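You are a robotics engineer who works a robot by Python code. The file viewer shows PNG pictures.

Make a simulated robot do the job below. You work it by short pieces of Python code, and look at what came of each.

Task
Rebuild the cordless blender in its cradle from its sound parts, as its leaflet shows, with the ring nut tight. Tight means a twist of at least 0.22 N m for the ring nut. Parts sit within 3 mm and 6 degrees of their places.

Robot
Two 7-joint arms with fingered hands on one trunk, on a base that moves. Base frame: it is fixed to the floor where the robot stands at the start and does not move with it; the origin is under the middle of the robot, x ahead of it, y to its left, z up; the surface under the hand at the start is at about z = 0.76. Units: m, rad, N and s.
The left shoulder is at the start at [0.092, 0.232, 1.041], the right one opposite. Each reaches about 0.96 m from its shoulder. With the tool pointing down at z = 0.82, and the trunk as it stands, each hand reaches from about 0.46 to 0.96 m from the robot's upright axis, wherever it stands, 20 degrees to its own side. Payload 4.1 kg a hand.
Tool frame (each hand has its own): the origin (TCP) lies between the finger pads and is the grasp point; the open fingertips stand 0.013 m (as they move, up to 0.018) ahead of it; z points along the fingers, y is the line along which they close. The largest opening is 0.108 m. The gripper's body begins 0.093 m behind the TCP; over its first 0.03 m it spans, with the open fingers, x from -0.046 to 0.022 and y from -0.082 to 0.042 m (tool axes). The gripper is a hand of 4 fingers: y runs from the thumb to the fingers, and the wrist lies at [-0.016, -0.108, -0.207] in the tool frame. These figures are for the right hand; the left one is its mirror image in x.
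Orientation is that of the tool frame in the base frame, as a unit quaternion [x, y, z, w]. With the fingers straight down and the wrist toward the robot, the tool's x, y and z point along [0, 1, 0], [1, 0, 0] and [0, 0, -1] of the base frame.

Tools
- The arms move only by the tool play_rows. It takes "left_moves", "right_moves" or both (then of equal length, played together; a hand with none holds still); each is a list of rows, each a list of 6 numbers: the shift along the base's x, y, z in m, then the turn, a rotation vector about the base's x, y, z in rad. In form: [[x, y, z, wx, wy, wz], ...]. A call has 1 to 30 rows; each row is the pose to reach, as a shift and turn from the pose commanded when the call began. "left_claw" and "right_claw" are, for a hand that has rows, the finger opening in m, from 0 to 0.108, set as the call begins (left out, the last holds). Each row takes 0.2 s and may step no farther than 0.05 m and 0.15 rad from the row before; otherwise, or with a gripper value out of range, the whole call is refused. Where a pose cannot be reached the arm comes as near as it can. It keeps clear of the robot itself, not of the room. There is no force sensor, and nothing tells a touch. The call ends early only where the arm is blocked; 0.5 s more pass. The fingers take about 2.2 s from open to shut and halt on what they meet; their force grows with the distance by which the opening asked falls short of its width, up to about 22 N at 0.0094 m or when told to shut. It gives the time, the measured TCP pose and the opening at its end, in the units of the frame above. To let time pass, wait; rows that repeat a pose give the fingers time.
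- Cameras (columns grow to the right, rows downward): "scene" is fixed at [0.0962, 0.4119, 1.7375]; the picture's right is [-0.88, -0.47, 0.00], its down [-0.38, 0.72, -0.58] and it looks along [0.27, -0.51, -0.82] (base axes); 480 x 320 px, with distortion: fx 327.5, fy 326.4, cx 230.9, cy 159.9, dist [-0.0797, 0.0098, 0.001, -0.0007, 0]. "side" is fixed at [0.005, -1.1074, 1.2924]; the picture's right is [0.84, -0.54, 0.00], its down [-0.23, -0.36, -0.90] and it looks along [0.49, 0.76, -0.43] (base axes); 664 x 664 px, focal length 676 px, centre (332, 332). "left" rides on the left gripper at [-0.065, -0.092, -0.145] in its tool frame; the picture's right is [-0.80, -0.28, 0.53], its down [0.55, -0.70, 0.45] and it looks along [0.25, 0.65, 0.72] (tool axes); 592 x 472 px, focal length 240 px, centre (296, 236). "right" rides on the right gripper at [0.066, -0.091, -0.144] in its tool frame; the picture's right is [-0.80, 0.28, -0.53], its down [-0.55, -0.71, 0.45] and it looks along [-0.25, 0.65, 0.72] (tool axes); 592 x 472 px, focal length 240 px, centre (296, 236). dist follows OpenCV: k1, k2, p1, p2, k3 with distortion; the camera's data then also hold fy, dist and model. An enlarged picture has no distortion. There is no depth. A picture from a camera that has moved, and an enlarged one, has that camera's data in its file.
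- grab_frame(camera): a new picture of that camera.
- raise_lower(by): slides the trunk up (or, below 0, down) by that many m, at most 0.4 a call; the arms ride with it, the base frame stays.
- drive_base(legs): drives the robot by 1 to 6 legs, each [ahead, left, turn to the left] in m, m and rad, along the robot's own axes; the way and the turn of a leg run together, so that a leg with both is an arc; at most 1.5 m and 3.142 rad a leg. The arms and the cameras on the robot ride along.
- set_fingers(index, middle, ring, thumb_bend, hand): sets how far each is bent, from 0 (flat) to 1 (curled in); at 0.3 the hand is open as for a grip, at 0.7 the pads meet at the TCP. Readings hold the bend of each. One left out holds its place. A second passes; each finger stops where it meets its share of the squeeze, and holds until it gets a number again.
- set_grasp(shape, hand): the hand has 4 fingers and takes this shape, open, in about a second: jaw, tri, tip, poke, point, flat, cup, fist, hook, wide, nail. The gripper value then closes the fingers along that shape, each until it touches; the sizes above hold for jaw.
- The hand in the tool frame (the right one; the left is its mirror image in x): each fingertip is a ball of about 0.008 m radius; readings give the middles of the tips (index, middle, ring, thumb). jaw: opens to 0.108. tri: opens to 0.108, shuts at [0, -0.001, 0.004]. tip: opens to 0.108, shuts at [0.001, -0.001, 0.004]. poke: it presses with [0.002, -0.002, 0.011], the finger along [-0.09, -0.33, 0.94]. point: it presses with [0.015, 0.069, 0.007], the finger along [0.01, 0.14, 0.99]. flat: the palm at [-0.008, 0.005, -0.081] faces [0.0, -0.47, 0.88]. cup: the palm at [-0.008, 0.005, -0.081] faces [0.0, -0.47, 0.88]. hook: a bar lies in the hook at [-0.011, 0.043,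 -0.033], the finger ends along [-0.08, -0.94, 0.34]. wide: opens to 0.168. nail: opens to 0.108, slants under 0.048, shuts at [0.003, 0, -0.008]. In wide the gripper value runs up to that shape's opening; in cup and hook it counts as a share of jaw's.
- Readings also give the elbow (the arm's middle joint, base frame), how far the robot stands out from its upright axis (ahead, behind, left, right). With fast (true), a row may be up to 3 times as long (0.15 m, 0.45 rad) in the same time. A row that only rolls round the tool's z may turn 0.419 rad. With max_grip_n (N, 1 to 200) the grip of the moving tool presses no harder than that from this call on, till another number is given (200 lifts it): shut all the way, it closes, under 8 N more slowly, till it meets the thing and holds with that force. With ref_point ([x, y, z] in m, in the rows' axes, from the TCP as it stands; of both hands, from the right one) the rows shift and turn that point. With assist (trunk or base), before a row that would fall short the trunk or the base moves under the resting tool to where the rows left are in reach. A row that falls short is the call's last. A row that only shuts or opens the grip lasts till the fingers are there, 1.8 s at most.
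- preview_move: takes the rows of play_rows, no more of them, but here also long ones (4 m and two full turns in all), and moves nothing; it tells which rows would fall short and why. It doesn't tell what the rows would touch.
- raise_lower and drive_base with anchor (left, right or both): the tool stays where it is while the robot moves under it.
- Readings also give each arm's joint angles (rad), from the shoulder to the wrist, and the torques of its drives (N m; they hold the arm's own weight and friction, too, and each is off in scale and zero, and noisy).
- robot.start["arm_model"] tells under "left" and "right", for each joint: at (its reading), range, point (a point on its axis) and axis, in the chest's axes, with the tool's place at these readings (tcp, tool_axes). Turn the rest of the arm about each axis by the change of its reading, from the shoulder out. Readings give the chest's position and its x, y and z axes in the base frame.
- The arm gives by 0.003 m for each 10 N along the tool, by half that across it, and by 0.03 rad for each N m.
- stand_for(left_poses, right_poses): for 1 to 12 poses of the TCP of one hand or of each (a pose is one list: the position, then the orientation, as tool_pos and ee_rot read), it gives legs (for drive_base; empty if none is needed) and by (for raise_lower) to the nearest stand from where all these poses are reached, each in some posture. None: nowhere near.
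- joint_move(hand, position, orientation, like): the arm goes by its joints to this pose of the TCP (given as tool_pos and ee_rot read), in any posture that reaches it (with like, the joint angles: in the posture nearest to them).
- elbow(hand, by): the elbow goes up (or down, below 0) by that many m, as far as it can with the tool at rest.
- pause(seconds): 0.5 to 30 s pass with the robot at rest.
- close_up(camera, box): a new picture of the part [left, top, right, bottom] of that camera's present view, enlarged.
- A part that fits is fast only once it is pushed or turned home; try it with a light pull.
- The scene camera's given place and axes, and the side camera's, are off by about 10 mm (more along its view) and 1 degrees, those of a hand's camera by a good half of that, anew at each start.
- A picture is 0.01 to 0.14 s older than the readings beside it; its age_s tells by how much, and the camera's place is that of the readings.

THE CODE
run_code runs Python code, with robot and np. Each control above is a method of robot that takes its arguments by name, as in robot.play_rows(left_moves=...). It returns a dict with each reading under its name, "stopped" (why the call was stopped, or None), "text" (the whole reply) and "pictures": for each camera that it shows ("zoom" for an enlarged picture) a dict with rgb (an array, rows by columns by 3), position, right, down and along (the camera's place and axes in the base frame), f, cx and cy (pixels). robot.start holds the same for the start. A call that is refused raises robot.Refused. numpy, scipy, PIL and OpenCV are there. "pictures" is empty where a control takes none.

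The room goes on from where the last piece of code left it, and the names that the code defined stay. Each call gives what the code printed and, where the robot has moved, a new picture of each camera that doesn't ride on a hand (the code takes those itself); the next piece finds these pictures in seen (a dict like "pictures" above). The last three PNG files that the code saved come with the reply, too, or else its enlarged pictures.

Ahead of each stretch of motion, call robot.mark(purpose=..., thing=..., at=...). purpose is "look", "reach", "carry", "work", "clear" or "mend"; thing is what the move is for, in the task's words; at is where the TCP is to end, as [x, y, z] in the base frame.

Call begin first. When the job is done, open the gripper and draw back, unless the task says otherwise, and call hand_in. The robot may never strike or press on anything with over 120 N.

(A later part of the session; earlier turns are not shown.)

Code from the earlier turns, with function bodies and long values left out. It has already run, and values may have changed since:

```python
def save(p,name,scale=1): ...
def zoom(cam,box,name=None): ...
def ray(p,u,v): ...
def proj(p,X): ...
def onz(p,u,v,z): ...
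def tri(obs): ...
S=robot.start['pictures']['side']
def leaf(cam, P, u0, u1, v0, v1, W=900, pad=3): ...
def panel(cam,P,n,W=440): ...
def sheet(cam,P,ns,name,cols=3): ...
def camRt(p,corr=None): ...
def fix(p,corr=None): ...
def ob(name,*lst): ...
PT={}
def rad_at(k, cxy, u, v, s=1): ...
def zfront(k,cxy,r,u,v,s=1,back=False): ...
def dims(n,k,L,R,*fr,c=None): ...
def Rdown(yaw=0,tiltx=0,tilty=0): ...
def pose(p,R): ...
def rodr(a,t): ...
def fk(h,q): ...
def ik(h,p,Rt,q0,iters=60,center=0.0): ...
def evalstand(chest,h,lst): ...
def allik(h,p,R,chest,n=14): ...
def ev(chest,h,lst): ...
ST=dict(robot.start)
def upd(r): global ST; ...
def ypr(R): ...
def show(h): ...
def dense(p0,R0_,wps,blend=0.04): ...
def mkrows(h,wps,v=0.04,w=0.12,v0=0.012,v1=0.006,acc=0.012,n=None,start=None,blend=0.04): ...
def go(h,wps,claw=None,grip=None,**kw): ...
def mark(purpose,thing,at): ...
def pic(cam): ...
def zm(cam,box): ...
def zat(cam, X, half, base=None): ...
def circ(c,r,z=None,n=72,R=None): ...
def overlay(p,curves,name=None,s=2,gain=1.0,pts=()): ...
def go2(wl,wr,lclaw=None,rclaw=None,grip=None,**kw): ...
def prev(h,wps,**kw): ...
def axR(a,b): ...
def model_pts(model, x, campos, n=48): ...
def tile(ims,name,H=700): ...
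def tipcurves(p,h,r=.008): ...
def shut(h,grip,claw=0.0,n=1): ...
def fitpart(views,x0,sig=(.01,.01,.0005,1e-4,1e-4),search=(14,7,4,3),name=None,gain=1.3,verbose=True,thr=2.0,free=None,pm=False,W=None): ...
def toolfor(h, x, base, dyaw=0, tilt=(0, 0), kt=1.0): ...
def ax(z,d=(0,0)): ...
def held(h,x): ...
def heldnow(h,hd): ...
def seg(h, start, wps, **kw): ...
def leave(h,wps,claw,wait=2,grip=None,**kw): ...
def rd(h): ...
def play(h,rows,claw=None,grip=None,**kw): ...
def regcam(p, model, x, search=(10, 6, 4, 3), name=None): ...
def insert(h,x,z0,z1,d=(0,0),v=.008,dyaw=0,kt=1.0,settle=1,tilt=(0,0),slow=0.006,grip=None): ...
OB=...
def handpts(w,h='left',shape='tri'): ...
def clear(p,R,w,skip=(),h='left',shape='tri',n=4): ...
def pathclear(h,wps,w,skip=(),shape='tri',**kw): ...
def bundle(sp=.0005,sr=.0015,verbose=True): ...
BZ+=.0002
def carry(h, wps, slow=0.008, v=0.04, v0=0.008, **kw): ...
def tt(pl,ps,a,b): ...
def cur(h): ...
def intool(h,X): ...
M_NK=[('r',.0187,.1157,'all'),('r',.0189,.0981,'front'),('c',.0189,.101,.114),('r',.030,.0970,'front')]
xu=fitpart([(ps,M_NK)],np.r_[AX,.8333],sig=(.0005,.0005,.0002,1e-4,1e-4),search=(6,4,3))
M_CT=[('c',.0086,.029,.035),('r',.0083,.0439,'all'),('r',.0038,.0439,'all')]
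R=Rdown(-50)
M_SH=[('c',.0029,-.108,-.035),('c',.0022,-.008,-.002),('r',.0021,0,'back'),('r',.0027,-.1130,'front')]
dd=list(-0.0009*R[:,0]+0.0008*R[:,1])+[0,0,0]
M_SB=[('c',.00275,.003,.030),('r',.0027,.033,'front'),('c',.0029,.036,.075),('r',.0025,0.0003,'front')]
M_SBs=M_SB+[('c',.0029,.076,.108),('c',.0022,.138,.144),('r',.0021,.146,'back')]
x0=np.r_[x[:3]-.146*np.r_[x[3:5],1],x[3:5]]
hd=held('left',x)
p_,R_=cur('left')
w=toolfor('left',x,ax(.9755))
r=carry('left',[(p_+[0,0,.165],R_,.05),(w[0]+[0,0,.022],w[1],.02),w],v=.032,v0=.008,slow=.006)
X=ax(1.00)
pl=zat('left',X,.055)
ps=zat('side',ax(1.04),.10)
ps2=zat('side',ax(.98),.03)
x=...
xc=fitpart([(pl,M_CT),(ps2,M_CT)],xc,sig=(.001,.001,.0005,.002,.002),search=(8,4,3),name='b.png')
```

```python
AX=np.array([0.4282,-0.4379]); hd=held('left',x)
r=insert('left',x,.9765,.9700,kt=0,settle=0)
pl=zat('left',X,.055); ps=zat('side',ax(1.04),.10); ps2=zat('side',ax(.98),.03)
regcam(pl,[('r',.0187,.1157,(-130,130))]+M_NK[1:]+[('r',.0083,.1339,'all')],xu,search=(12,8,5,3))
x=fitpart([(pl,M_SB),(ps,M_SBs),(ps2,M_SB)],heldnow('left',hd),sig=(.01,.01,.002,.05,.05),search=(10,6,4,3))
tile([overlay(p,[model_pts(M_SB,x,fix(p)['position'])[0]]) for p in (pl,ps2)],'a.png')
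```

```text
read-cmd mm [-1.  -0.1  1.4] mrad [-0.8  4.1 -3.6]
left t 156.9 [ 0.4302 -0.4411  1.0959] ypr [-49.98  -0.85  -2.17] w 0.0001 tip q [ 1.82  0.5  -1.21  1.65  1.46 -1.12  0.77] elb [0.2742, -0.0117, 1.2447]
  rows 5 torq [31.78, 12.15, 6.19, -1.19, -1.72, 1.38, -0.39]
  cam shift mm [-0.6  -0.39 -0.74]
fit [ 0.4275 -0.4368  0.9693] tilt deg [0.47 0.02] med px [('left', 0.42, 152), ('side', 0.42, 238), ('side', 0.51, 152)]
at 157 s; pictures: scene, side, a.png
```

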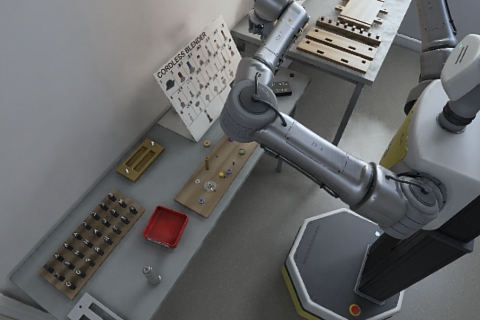

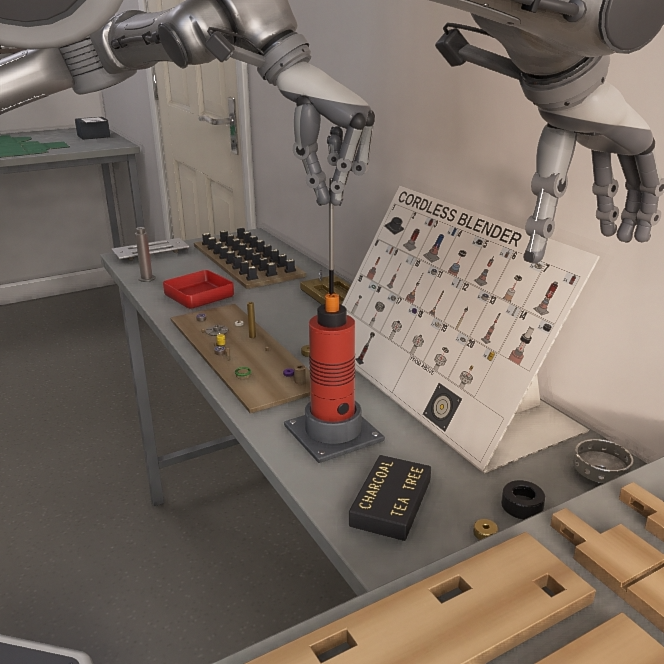

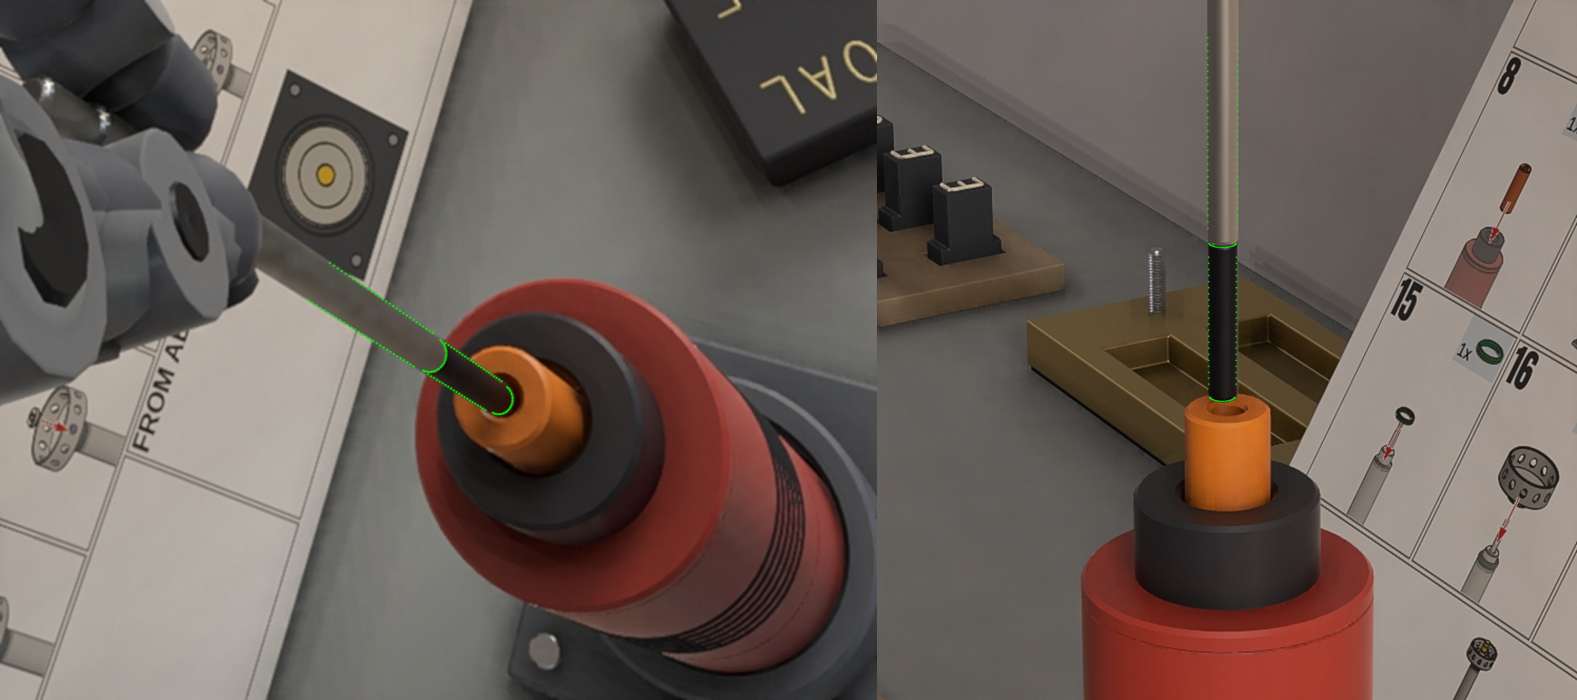

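```python
hd=held('left',x)
r=insert('left',x,.9692,.9590,kt=0,settle=1,d=(-.0001,.0002))
pl=zat('left',X,.055); ps=zat('side',ax(1.03),.10); ps2=zat('side',ax(.98),.03)
regcam(pl,[('r',.0187,.1157,(-130,130))]+M_NK[1:]+[('r',.0083,.1339,'all')],xu,search=(12,8,5,3))
M_SI=[('c',.00275,.024,.031),('r',.0027,.033,'front'),('c',.0029,.036,.075)]; M_SIs=M_SI+M_SBs[4:]
x=fitpart([(pl,M_SI),(ps,M_SIs),(ps2,M_SI)],heldnow('left',hd),sig=(.01,.01,.004,.05,.05),search=(10,6,4,3))
tile([overlay(p,[model_pts(M_SI,x,fix(p)['position'])[0]]) for p in (pl,ps2)],'a.png')
```

```text
read-cmd mm [-0.8 -0.1  2.3] mrad [-0.8  4.1 -3.6]
left t 158.7 [ 0.4308 -0.442   1.0856] ypr [-49.98  -0.85  -2.17] w 0.0001 tip q [ 1.81  0.49 -1.22  1.66  1.44 -1.11  0.78] elb [0.2764, -0.0117, 1.2379]
  rows 8 torq [30.81, 14.48, 5.79, -0.06, -1.93, 1.33, -0.41]
  cam shift mm [-0.53  0.96 -1.24]
fit [ 0.4285 -0.4378  0.9607] tilt deg [ 0.19 -0.24] med px [('left', 0.36, 96), ('side', 0.27, 181), ('side', 0.27, 96)]
at 159 s; pictures: scene, side, a.png
```

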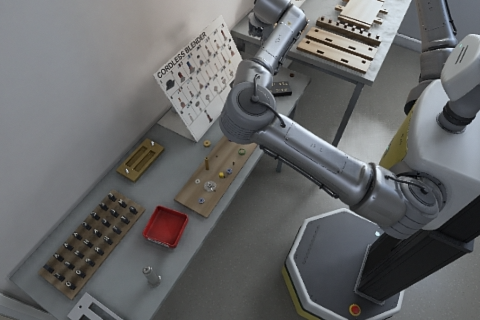

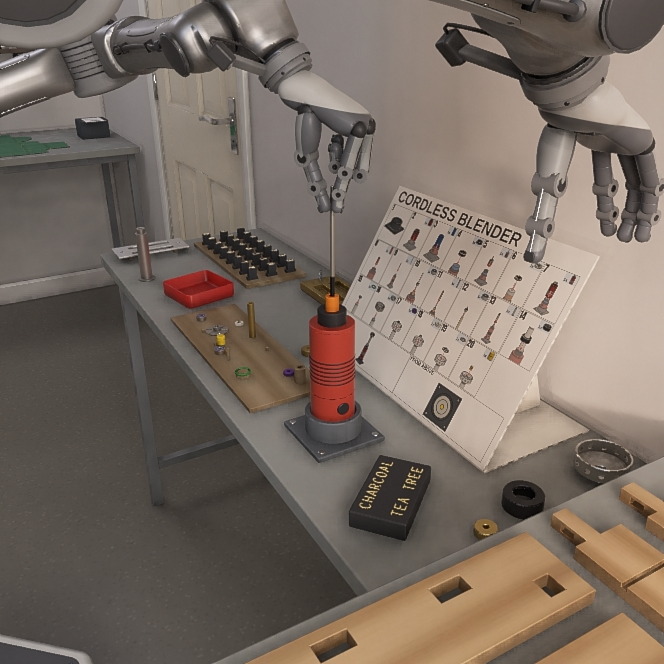

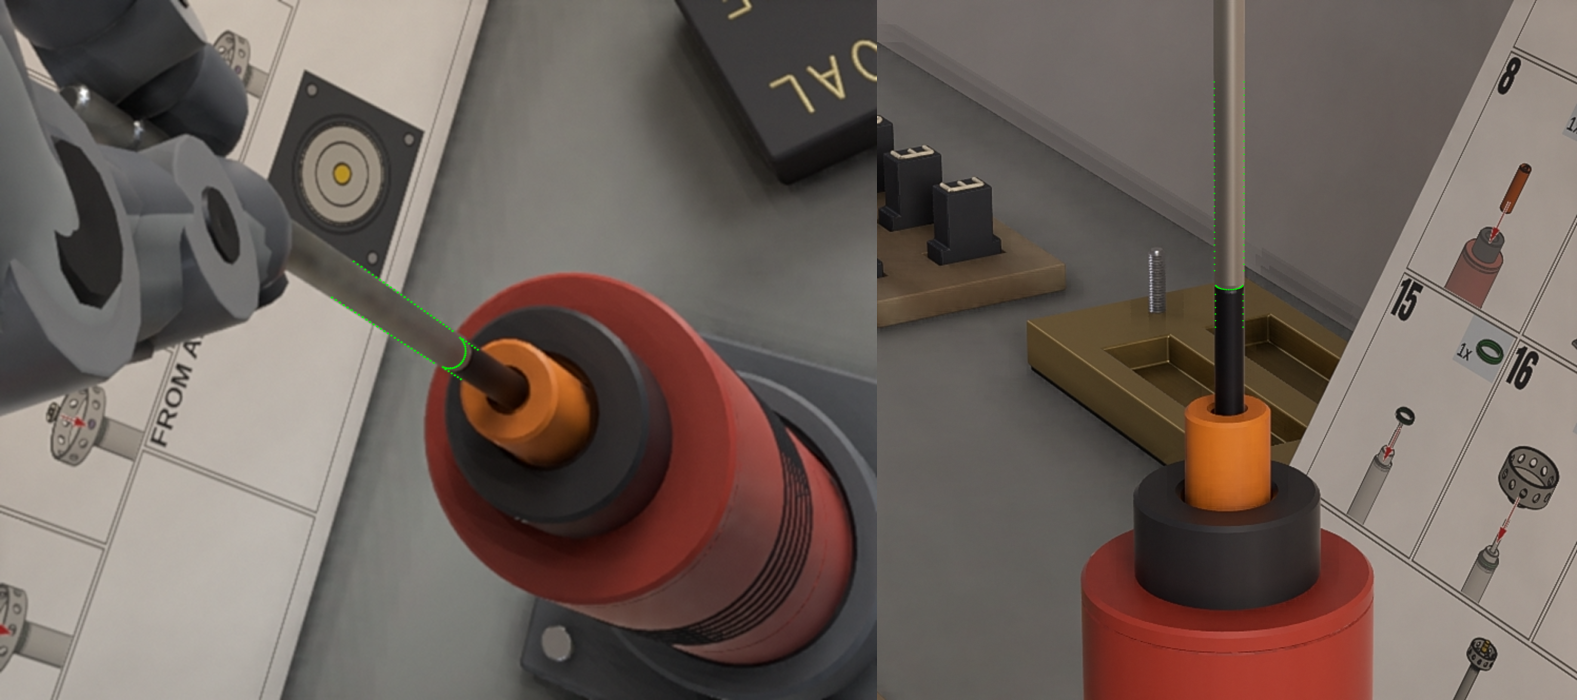

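```python
p_,R_=cur('left')
r=go('left',[(p_+[-.0003,.0002,-.0155],R_)],v=.003,v0=.003,v1=.002,acc=.002)
pl=zat('left',X,.055); ps=zat('side',ax(1.02),.10); ps2=zat('side',ax(.98),.03)
regcam(pl,[('r',.0187,.1157,(-130,130))]+M_NK[1:]+[('r',.0083,.1339,'all')],xu,search=(12,8,5,3))
x=fitpart([(pl,M_SI),(ps,M_SIs),(ps2,M_SI)],np.r_[x[:2],.9465,x[3:5]],sig=(.01,.01,.004,.05,.05),search=(12,6,4,3))
tile([overlay(p,[model_pts(M_SI,x,fix(p)['position'])[0]]) for p in (pl,ps2)],'a.png')
sheet('side',S,[9,10,11],'b.png')
```

```text
read-cmd mm [-1.   0.5  4.3] mrad [-2.6  3.5 -3.6]
left t 160.4 [ 0.4305 -0.4418  1.0701] ypr [-49.98  -0.85  -2.17] w 0.0011 tip q [ 1.78  0.49 -1.23  1.67  1.41 -1.09  0.79] elb [0.2783, -0.0134, 1.2292]
  cam shift mm [-1.23 -0.22 -1.63]
fit [ 0.4291 -0.4378  0.9479] tilt deg [-0.   -0.48] med px [('left', 0.34, 96), ('side', 0.42, 184), ('side', 0.47, 96)]
at 160 s; pictures: scene, side, a.png, b.png
```

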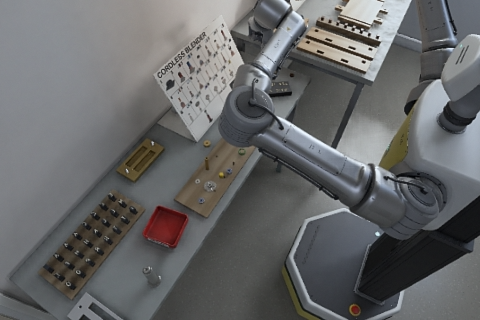

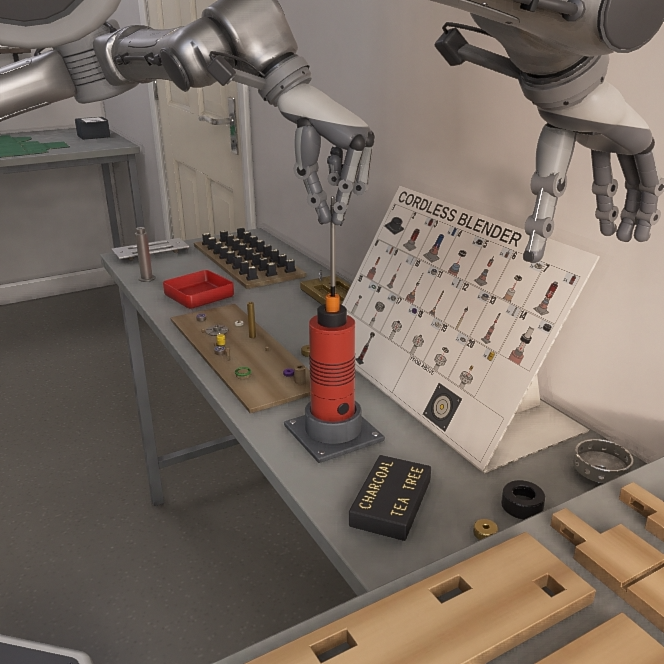

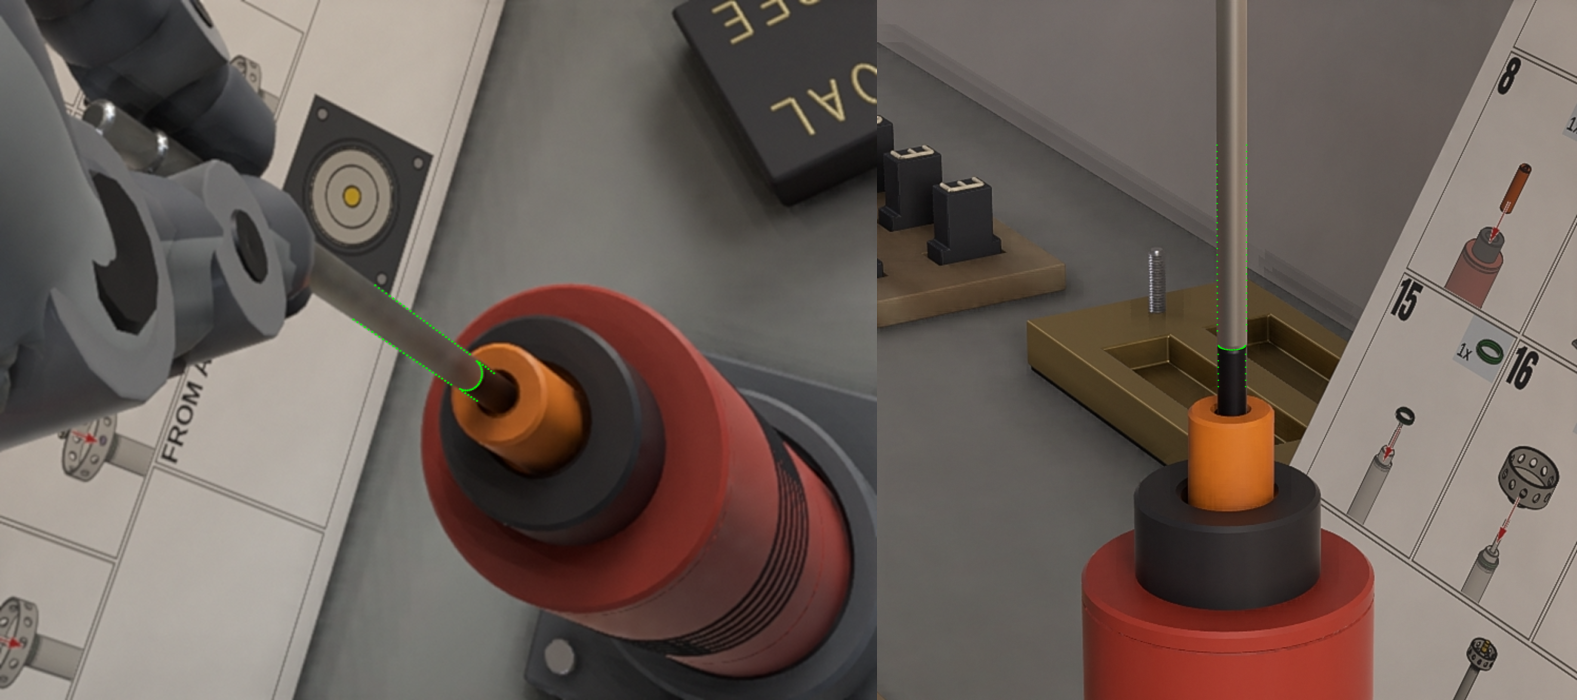

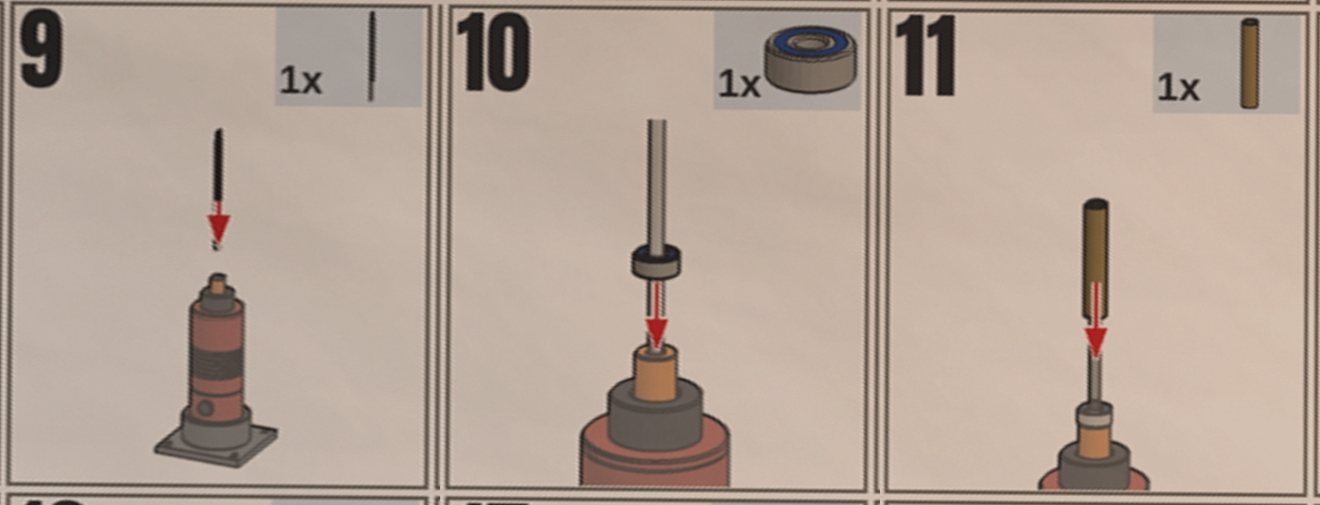

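```python
OB['shaftin']=(AX,.006,1.094); xs=x.copy()
ba=np.r_[PT['bearA'][:2],BZ]; p_,R_=cur('left'); R=Rdown(-50,0,-21)
NT=np.array([-0.0012,-0.0005,-0.0085])   # middle between the tips, nail shape, left hand
g=ba+[0,0,.009]-R@NT
wps=[(p_+[0,0,.06],R_,.035),(p_+[0,.13,.06],R_,.06),(g+[0,-.02,.12],R,.06),(g+[0,0,.035],R)]
mark('reach','bearing',g)
rows=[[0,0,.001,0,0,0]]+[[0,0,.002,0,0,0]]*3; rows+=seg('left',(p_+[0,0,.002],R_),wps,v0=.005,v1=.005,v=.046); print(len(rows))
r=play('left',rows,claw=.030,grip=22); show('left')
r=upd(robot.set_grasp(shape='nail',hand='left'))
M_BE=[('c',.0095,.001,.007),('r',.0094,0.0003,'front'),('r',.0092,.0080,'back'),('r',.0078,.0080,'all'),('r',.0052,.0080,'all')]
X=ba+[0,0,.008]; pl=zat('left',X,.03); ps=zat('side',X,.04)
x=fitpart([(pl,M_BE),(ps,M_BE)],ba,sig=(.01,.01,.0005,1e-4,1e-4),search=(14,8,4,3),name='a.png',free=(.0003,.0004),pm=True); print(intool('left',x))
ph=zat('side',ax(1.02),.10); pc=zat('scene',ax(1.02),.1)
xs=fitpart([(ph,M_SIs),(pc,M_SIs)],xs,sig=(.001,.001,.001,.03,.03),search=(16,10,6,4,3),name='b.png')
```

```text
22
  read-cmd mm [-0.   0.2  2.2] mrad [-1.5  2.2  4.3]
left t 166.9 [0.4137 0.0059 0.8038] ypr [-49.98  -0.01 -21.  ] w 0.0336 tip q [ 0.96  1.26 -1.07  1.82  1.95 -0.84 -0.22] elb [0.1112, 0.2999, 1.0763]
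fit [0.4154 0.008  0.768 ] tilt deg [0. 0.] med px [('left', 0.23, 156), ('side', 0.58, 156)]
[('c', 0.0094, 0.001, 0.007), ('r', 0.0092, 0.0003, 'front'), ('r', 0.0091, 0.0077, 'back'), ('r', 0.0078, 0.0081, 'all'), ('r', 0.0052, 0.0081, 'all')]
[15.3 -0.8 33.8 15.3 -0.5 32.5]
fit [ 0.4288 -0.4375  0.9479] tilt deg [0.02 0.06] med px [('side', 0.46, 184), ('scene', 0.48, 184)]
at 168 s; pictures: scene, side, a.png, b.png
```

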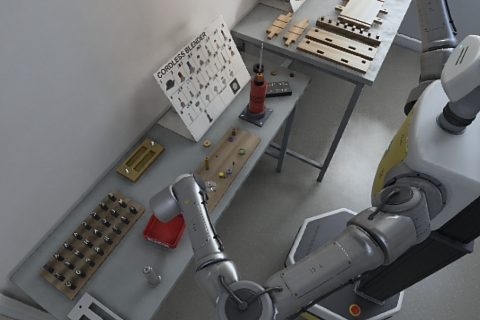

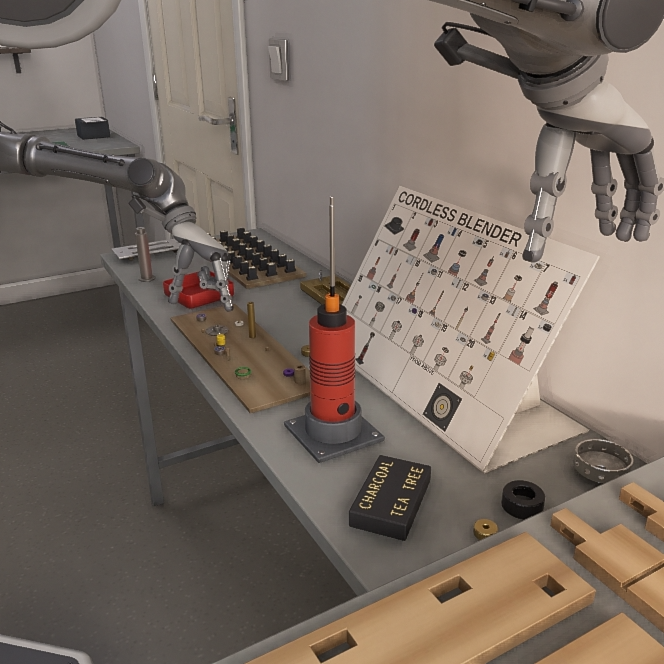

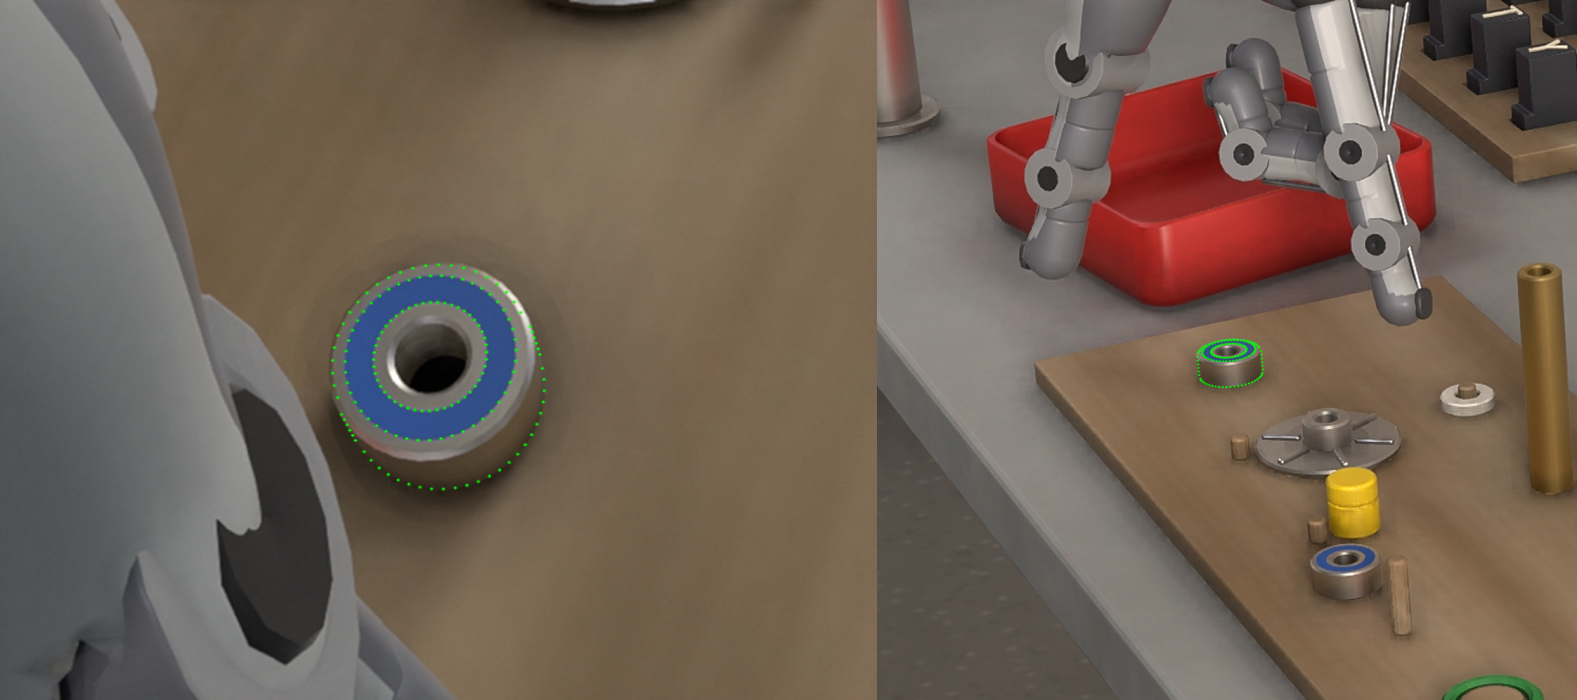

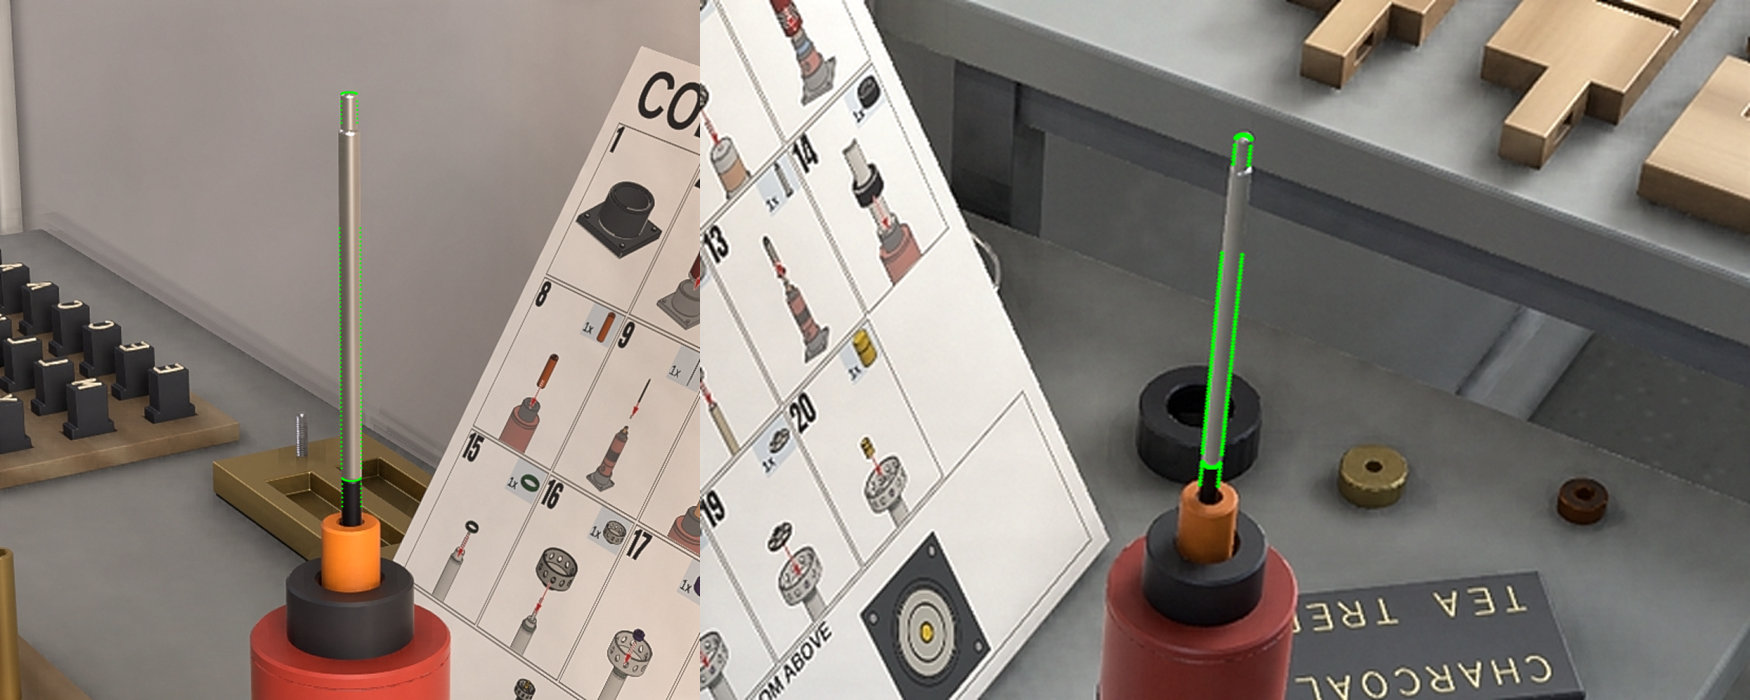

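```python
import inspect
pl=zat('left',[0.4154,0.008,0.775],0.05); ps=zat('side',[0.4154,0.008,0.79],0.06)
tile([pl['rgb'],ps['rgb']],'a.png')
```

```text
at 168 s; pictures: a.png
```

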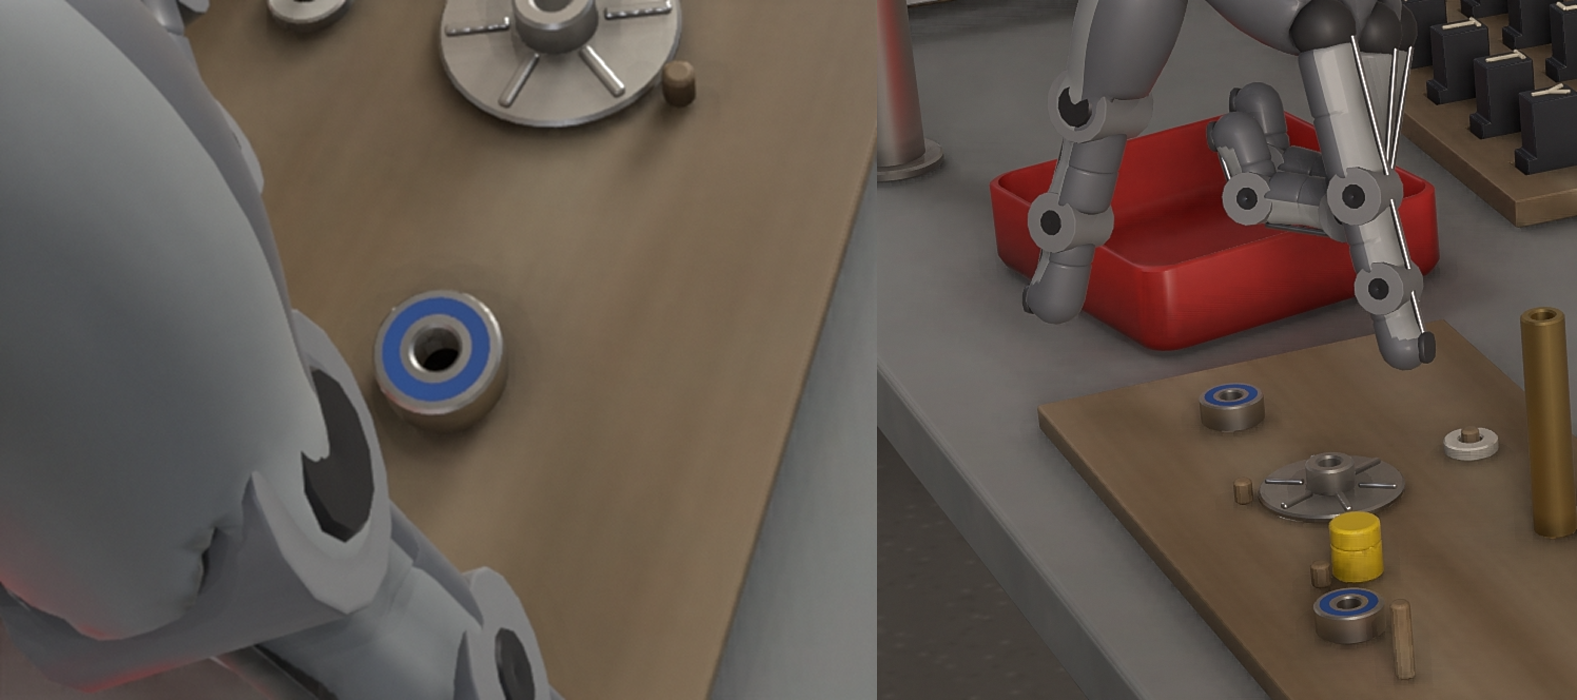

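```python
pl=zat('left',[0.4154,0.008,0.772],0.025); ps=zat('side',[0.4154,0.008,0.772],0.025)
x=fitpart([(pl,M_BE),(ps,M_BE)],x,sig=(.003,.003,.0005,1e-4,1e-4),search=(10,6,4,3),name='a.png')
R=Rdown(-50,0,-21)
g=np.array([x[0],x[1],BZ+.009])-R@NT
print(g, cur('left')[0], ST['left_fingertips'])
```

```text
fit [0.4154 0.008  0.768 ] tilt deg [0. 0.] med px [('left', 0.38, 156), ('side', 0.6, 156)]
[0.4143 0.0064 0.7688] [0.4137 0.0059 0.8038] [[-0.0002, 0.059, 0.0045], [0.0088, -0.0038, -0.0507], [0.0274, -0.0074, -0.06], [0.0075, -0.0605, 0.002]]
at 168 s; pictures: a.png
```

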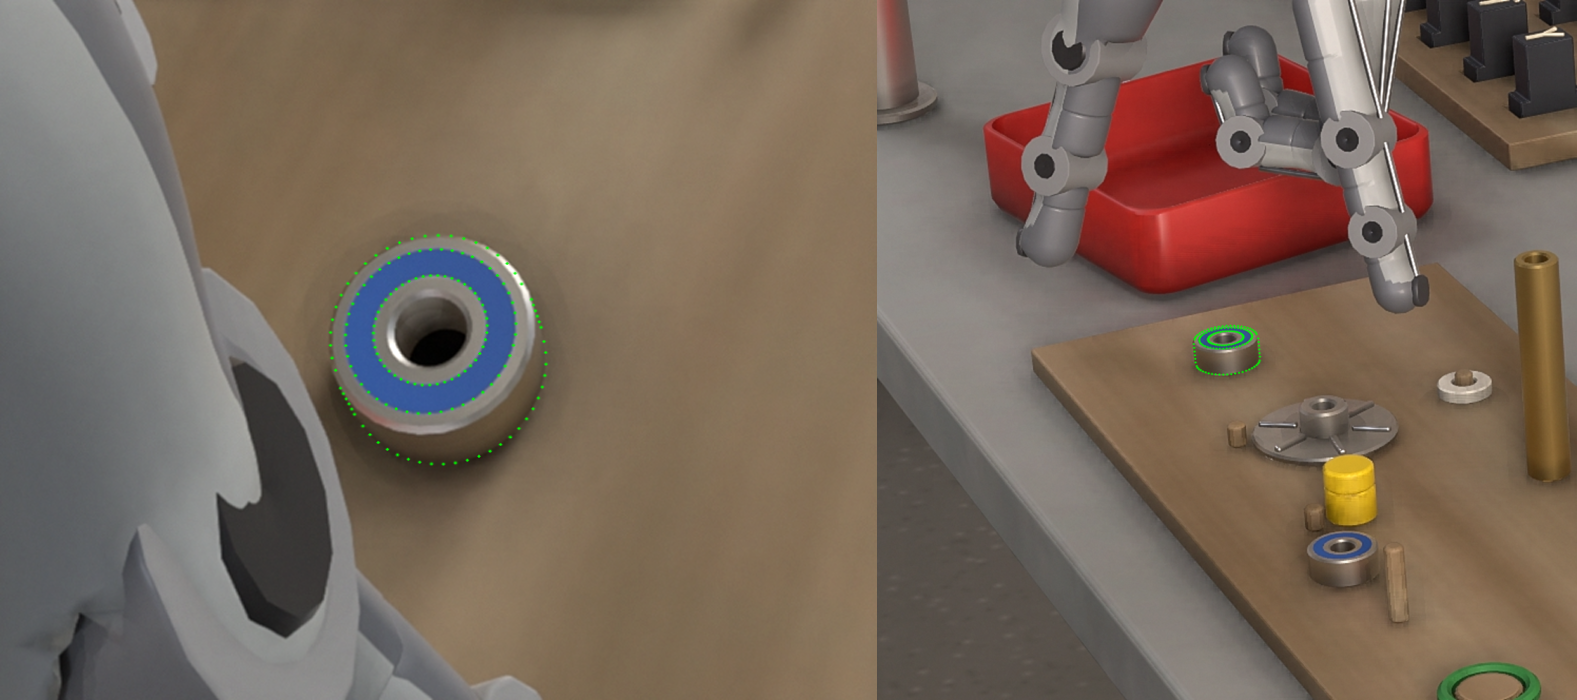

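```python
mark('reach','bearing',g)
rows=mkrows('left',[(g+[0,0,.010],R)],v=.003,v0=.002,v1=.003,n=9)
r=play('left',rows,claw=.029,grip=22); show('left'); print(ST['left_fingertips'])
pl=zat('left',[0.4154,0.008,0.778],0.035); ps=zat('side',[0.4154,0.008,0.78],0.025)
tile([overlay(p,tipcurves(p,'left'),s=1.5) for p in (pl,ps)],'a.png')
```

```text
read-cmd mm [-0.9 -0.3  1.7] mrad [-1.6  2.1  4.6]
left t 170.0 [0.4143 0.0064 0.7788] ypr [-50.  -0. -21.] w 0.0292 nail q [ 0.94  1.24 -1.1   1.79  1.94 -0.81 -0.25] elb [0.1171, 0.2984, 1.0652]
[[-0.001, 0.0217, -0.0075], [0.0088, -0.0038, -0.0507], [0.0274, -0.0074, -0.06], [0.0, -0.0231, -0.0086]]
at 170 s; pictures: scene, side, a.png
```

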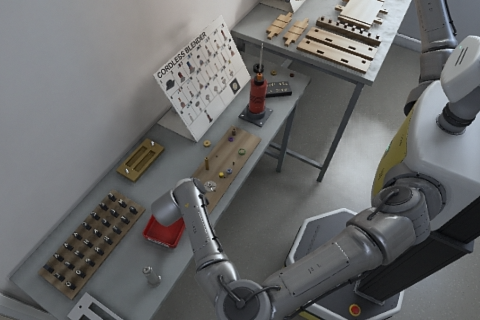

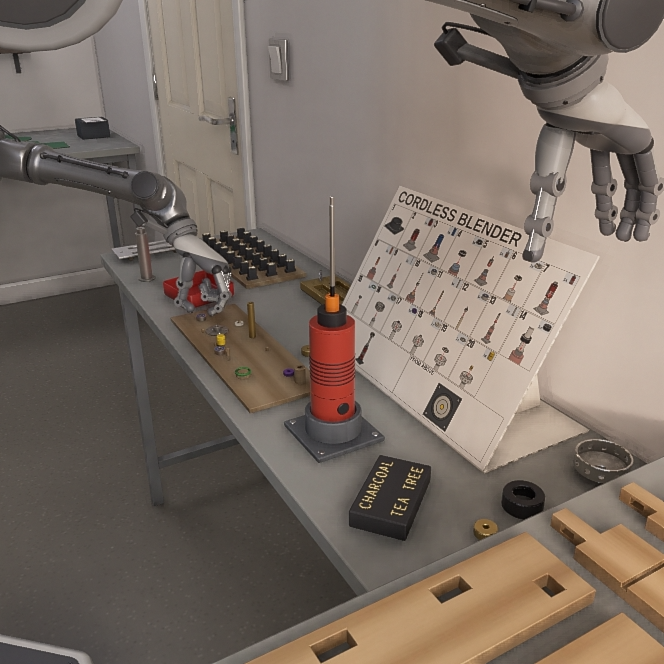

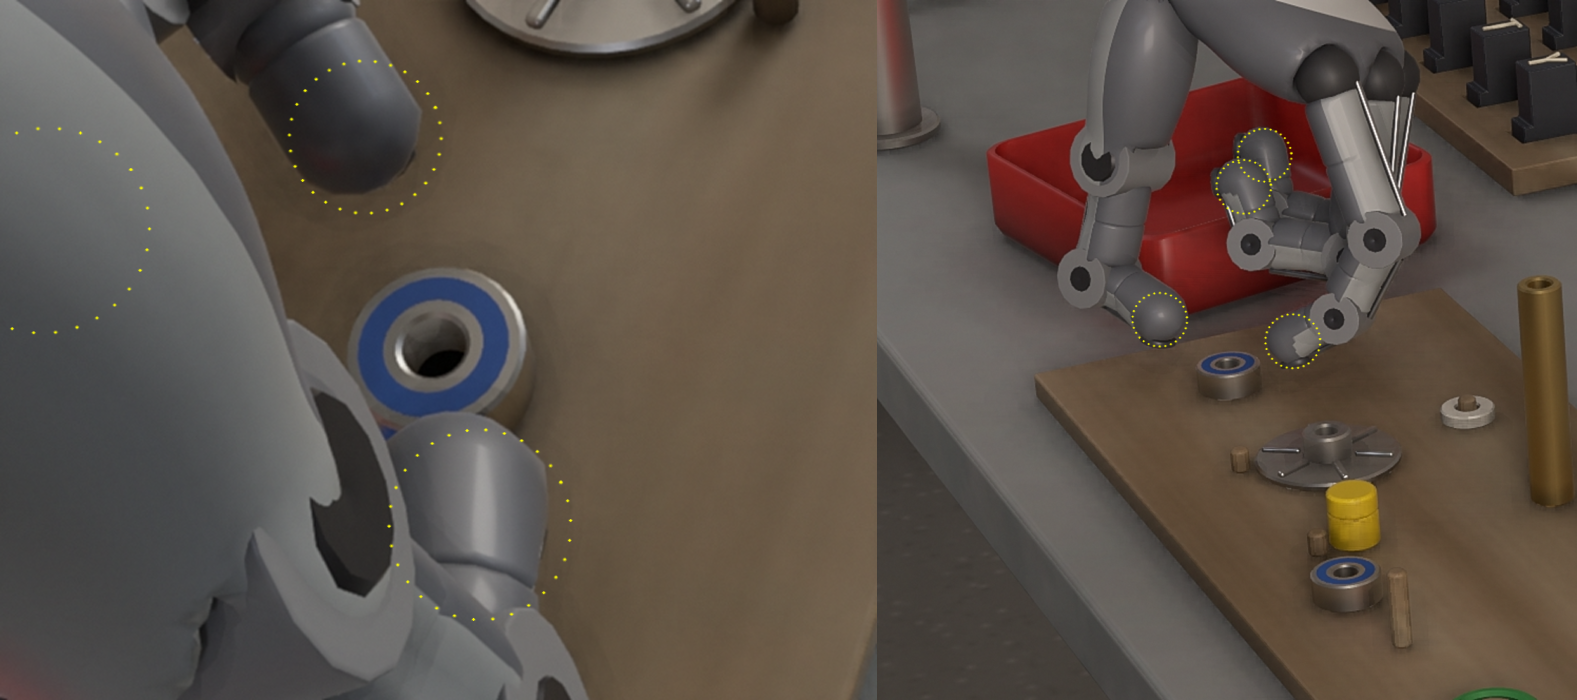

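```python
g2=g+[-.0005,-.0004,-.001]
go('left',[(g2,R)],v=.004,v0=.004,v1=.002)
shut('left',5)
pl=zat('left',[0.4154,0.008,0.775],0.025); ps=zat('side',[0.4154,0.008,0.78],0.025)
tile([overlay(p,tipcurves(p,'left'),s=1.5) for p in (pl,ps)],'a.png')
```

```text
read-cmd mm [-0.7 -1.5  1.9] mrad [-3.5  1.5  4.9]
left t 170.9 [0.4138 0.006  0.7678] ypr [-50.   0. -21.] w 0.029 nail q [ 0.93  1.22 -1.1   1.78  1.94 -0.8  -0.26] elb [0.1159, 0.2958, 1.0597]
  read-cmd mm [-0.9 -1.1  1.4] mrad [-1.6  2.1  4.6]
left t 171.6 [0.4138 0.006  0.7678] ypr [-50.   0. -21.] w 0.0168 nail q [ 0.93  1.22 -1.1   1.78  1.94 -0.8  -0.26] elb [0.1159, 0.2958, 1.0597]
[[-0.002, 0.0146, -0.0084], [0.0088, -0.0038, -0.0507], [0.0274, -0.0074, -0.06], [-0.0007, -0.0172, -0.0089]] [0.72, 0.93, 0.95, 0.31]
at 172 s; pictures: scene, side, a.png
```

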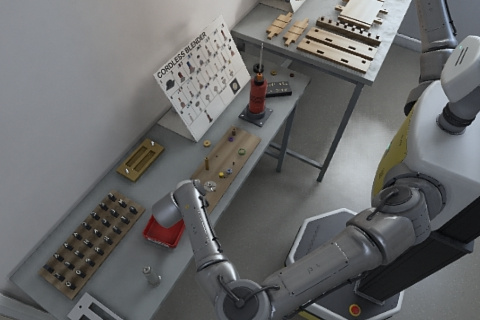

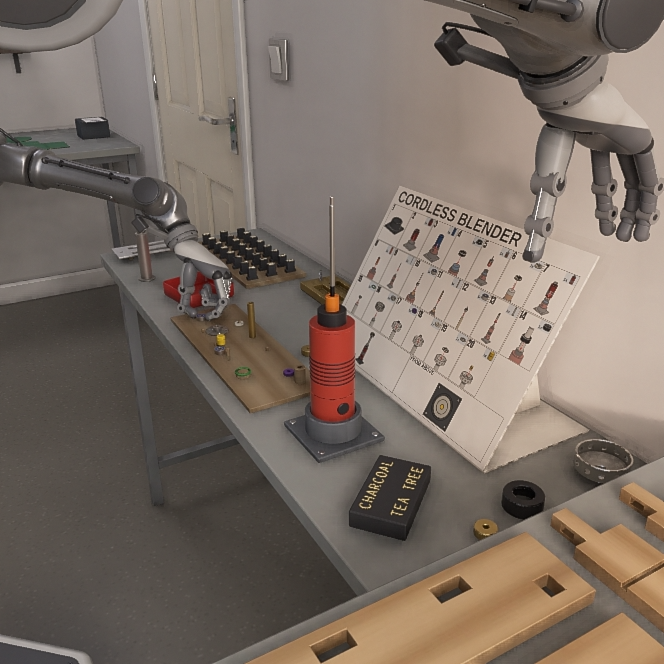

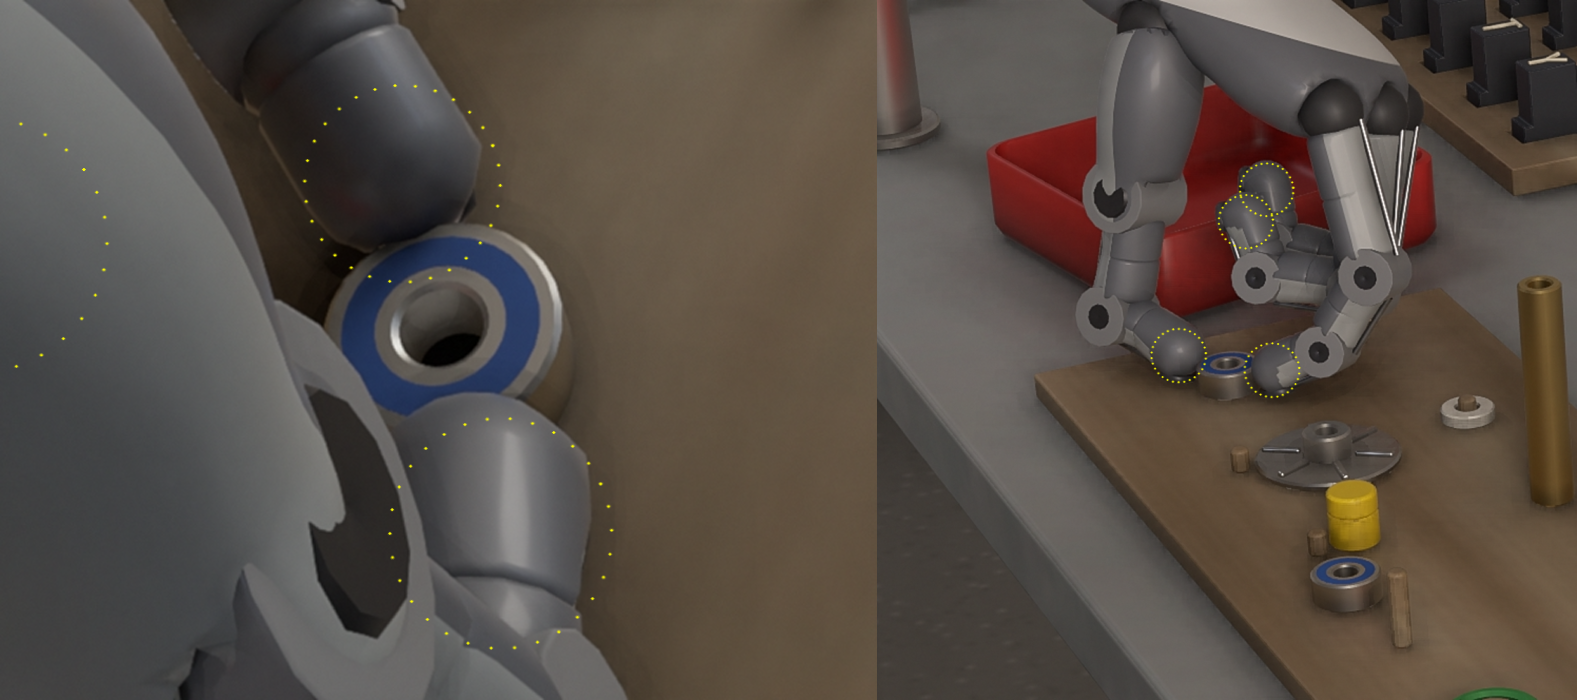

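```python
mark('carry','bearing',ax(0.9672+.001))
play('left',[[0,0,.004,0,0,0],[0,0,.011,0,0,0],[0,0,.019,0,0,0],[0,0,.027,0,0,0]]); show('left')
X=x[:3]+[0,0,.026]
pl=zat('left',X+[0,0,.006],0.025); ps=zat('side',X+[0,0,.006],0.025)
M_BH=[('c',0.0095,0.001,0.007),('r',0.0094,0.0003,'front'),('r',0.0078,0.008,'all'),('r',0.0052,0.008,'all')]
xh=fitpart([(pl,M_BH),(ps,M_BH)],np.r_[X,0,0],sig=(.002,.002,.002,.1,.1),search=(10,6,4,3),name='a.png')
print(intool('left',xh), ST['left_fingertips'])
```

```text
read-cmd mm [-1.2  0.   1.4] mrad [-1.6  2.1  4.6]
left t 172.9 [0.4138 0.006  0.7948] ypr [-50.   0. -21.] w 0.0135 nail q [ 0.95  1.25 -1.08  1.81  1.95 -0.83 -0.23] elb [0.1132, 0.3024, 1.0733]
fit [0.4152 0.0069 0.7936] tilt deg [0.08 3.13] med px [('left', 1.55, 84), ('side', 1.42, 105)]
[2.7 0.5 0.5 2.1 0.2 0.5] [[-0.0018, 0.013, -0.0076], [0.0094, -0.0041, -0.0562], [0.027, -0.007, -0.0657], [-0.001, -0.0157, -0.0089]]
at 173 s; pictures: scene, side, a.png
```

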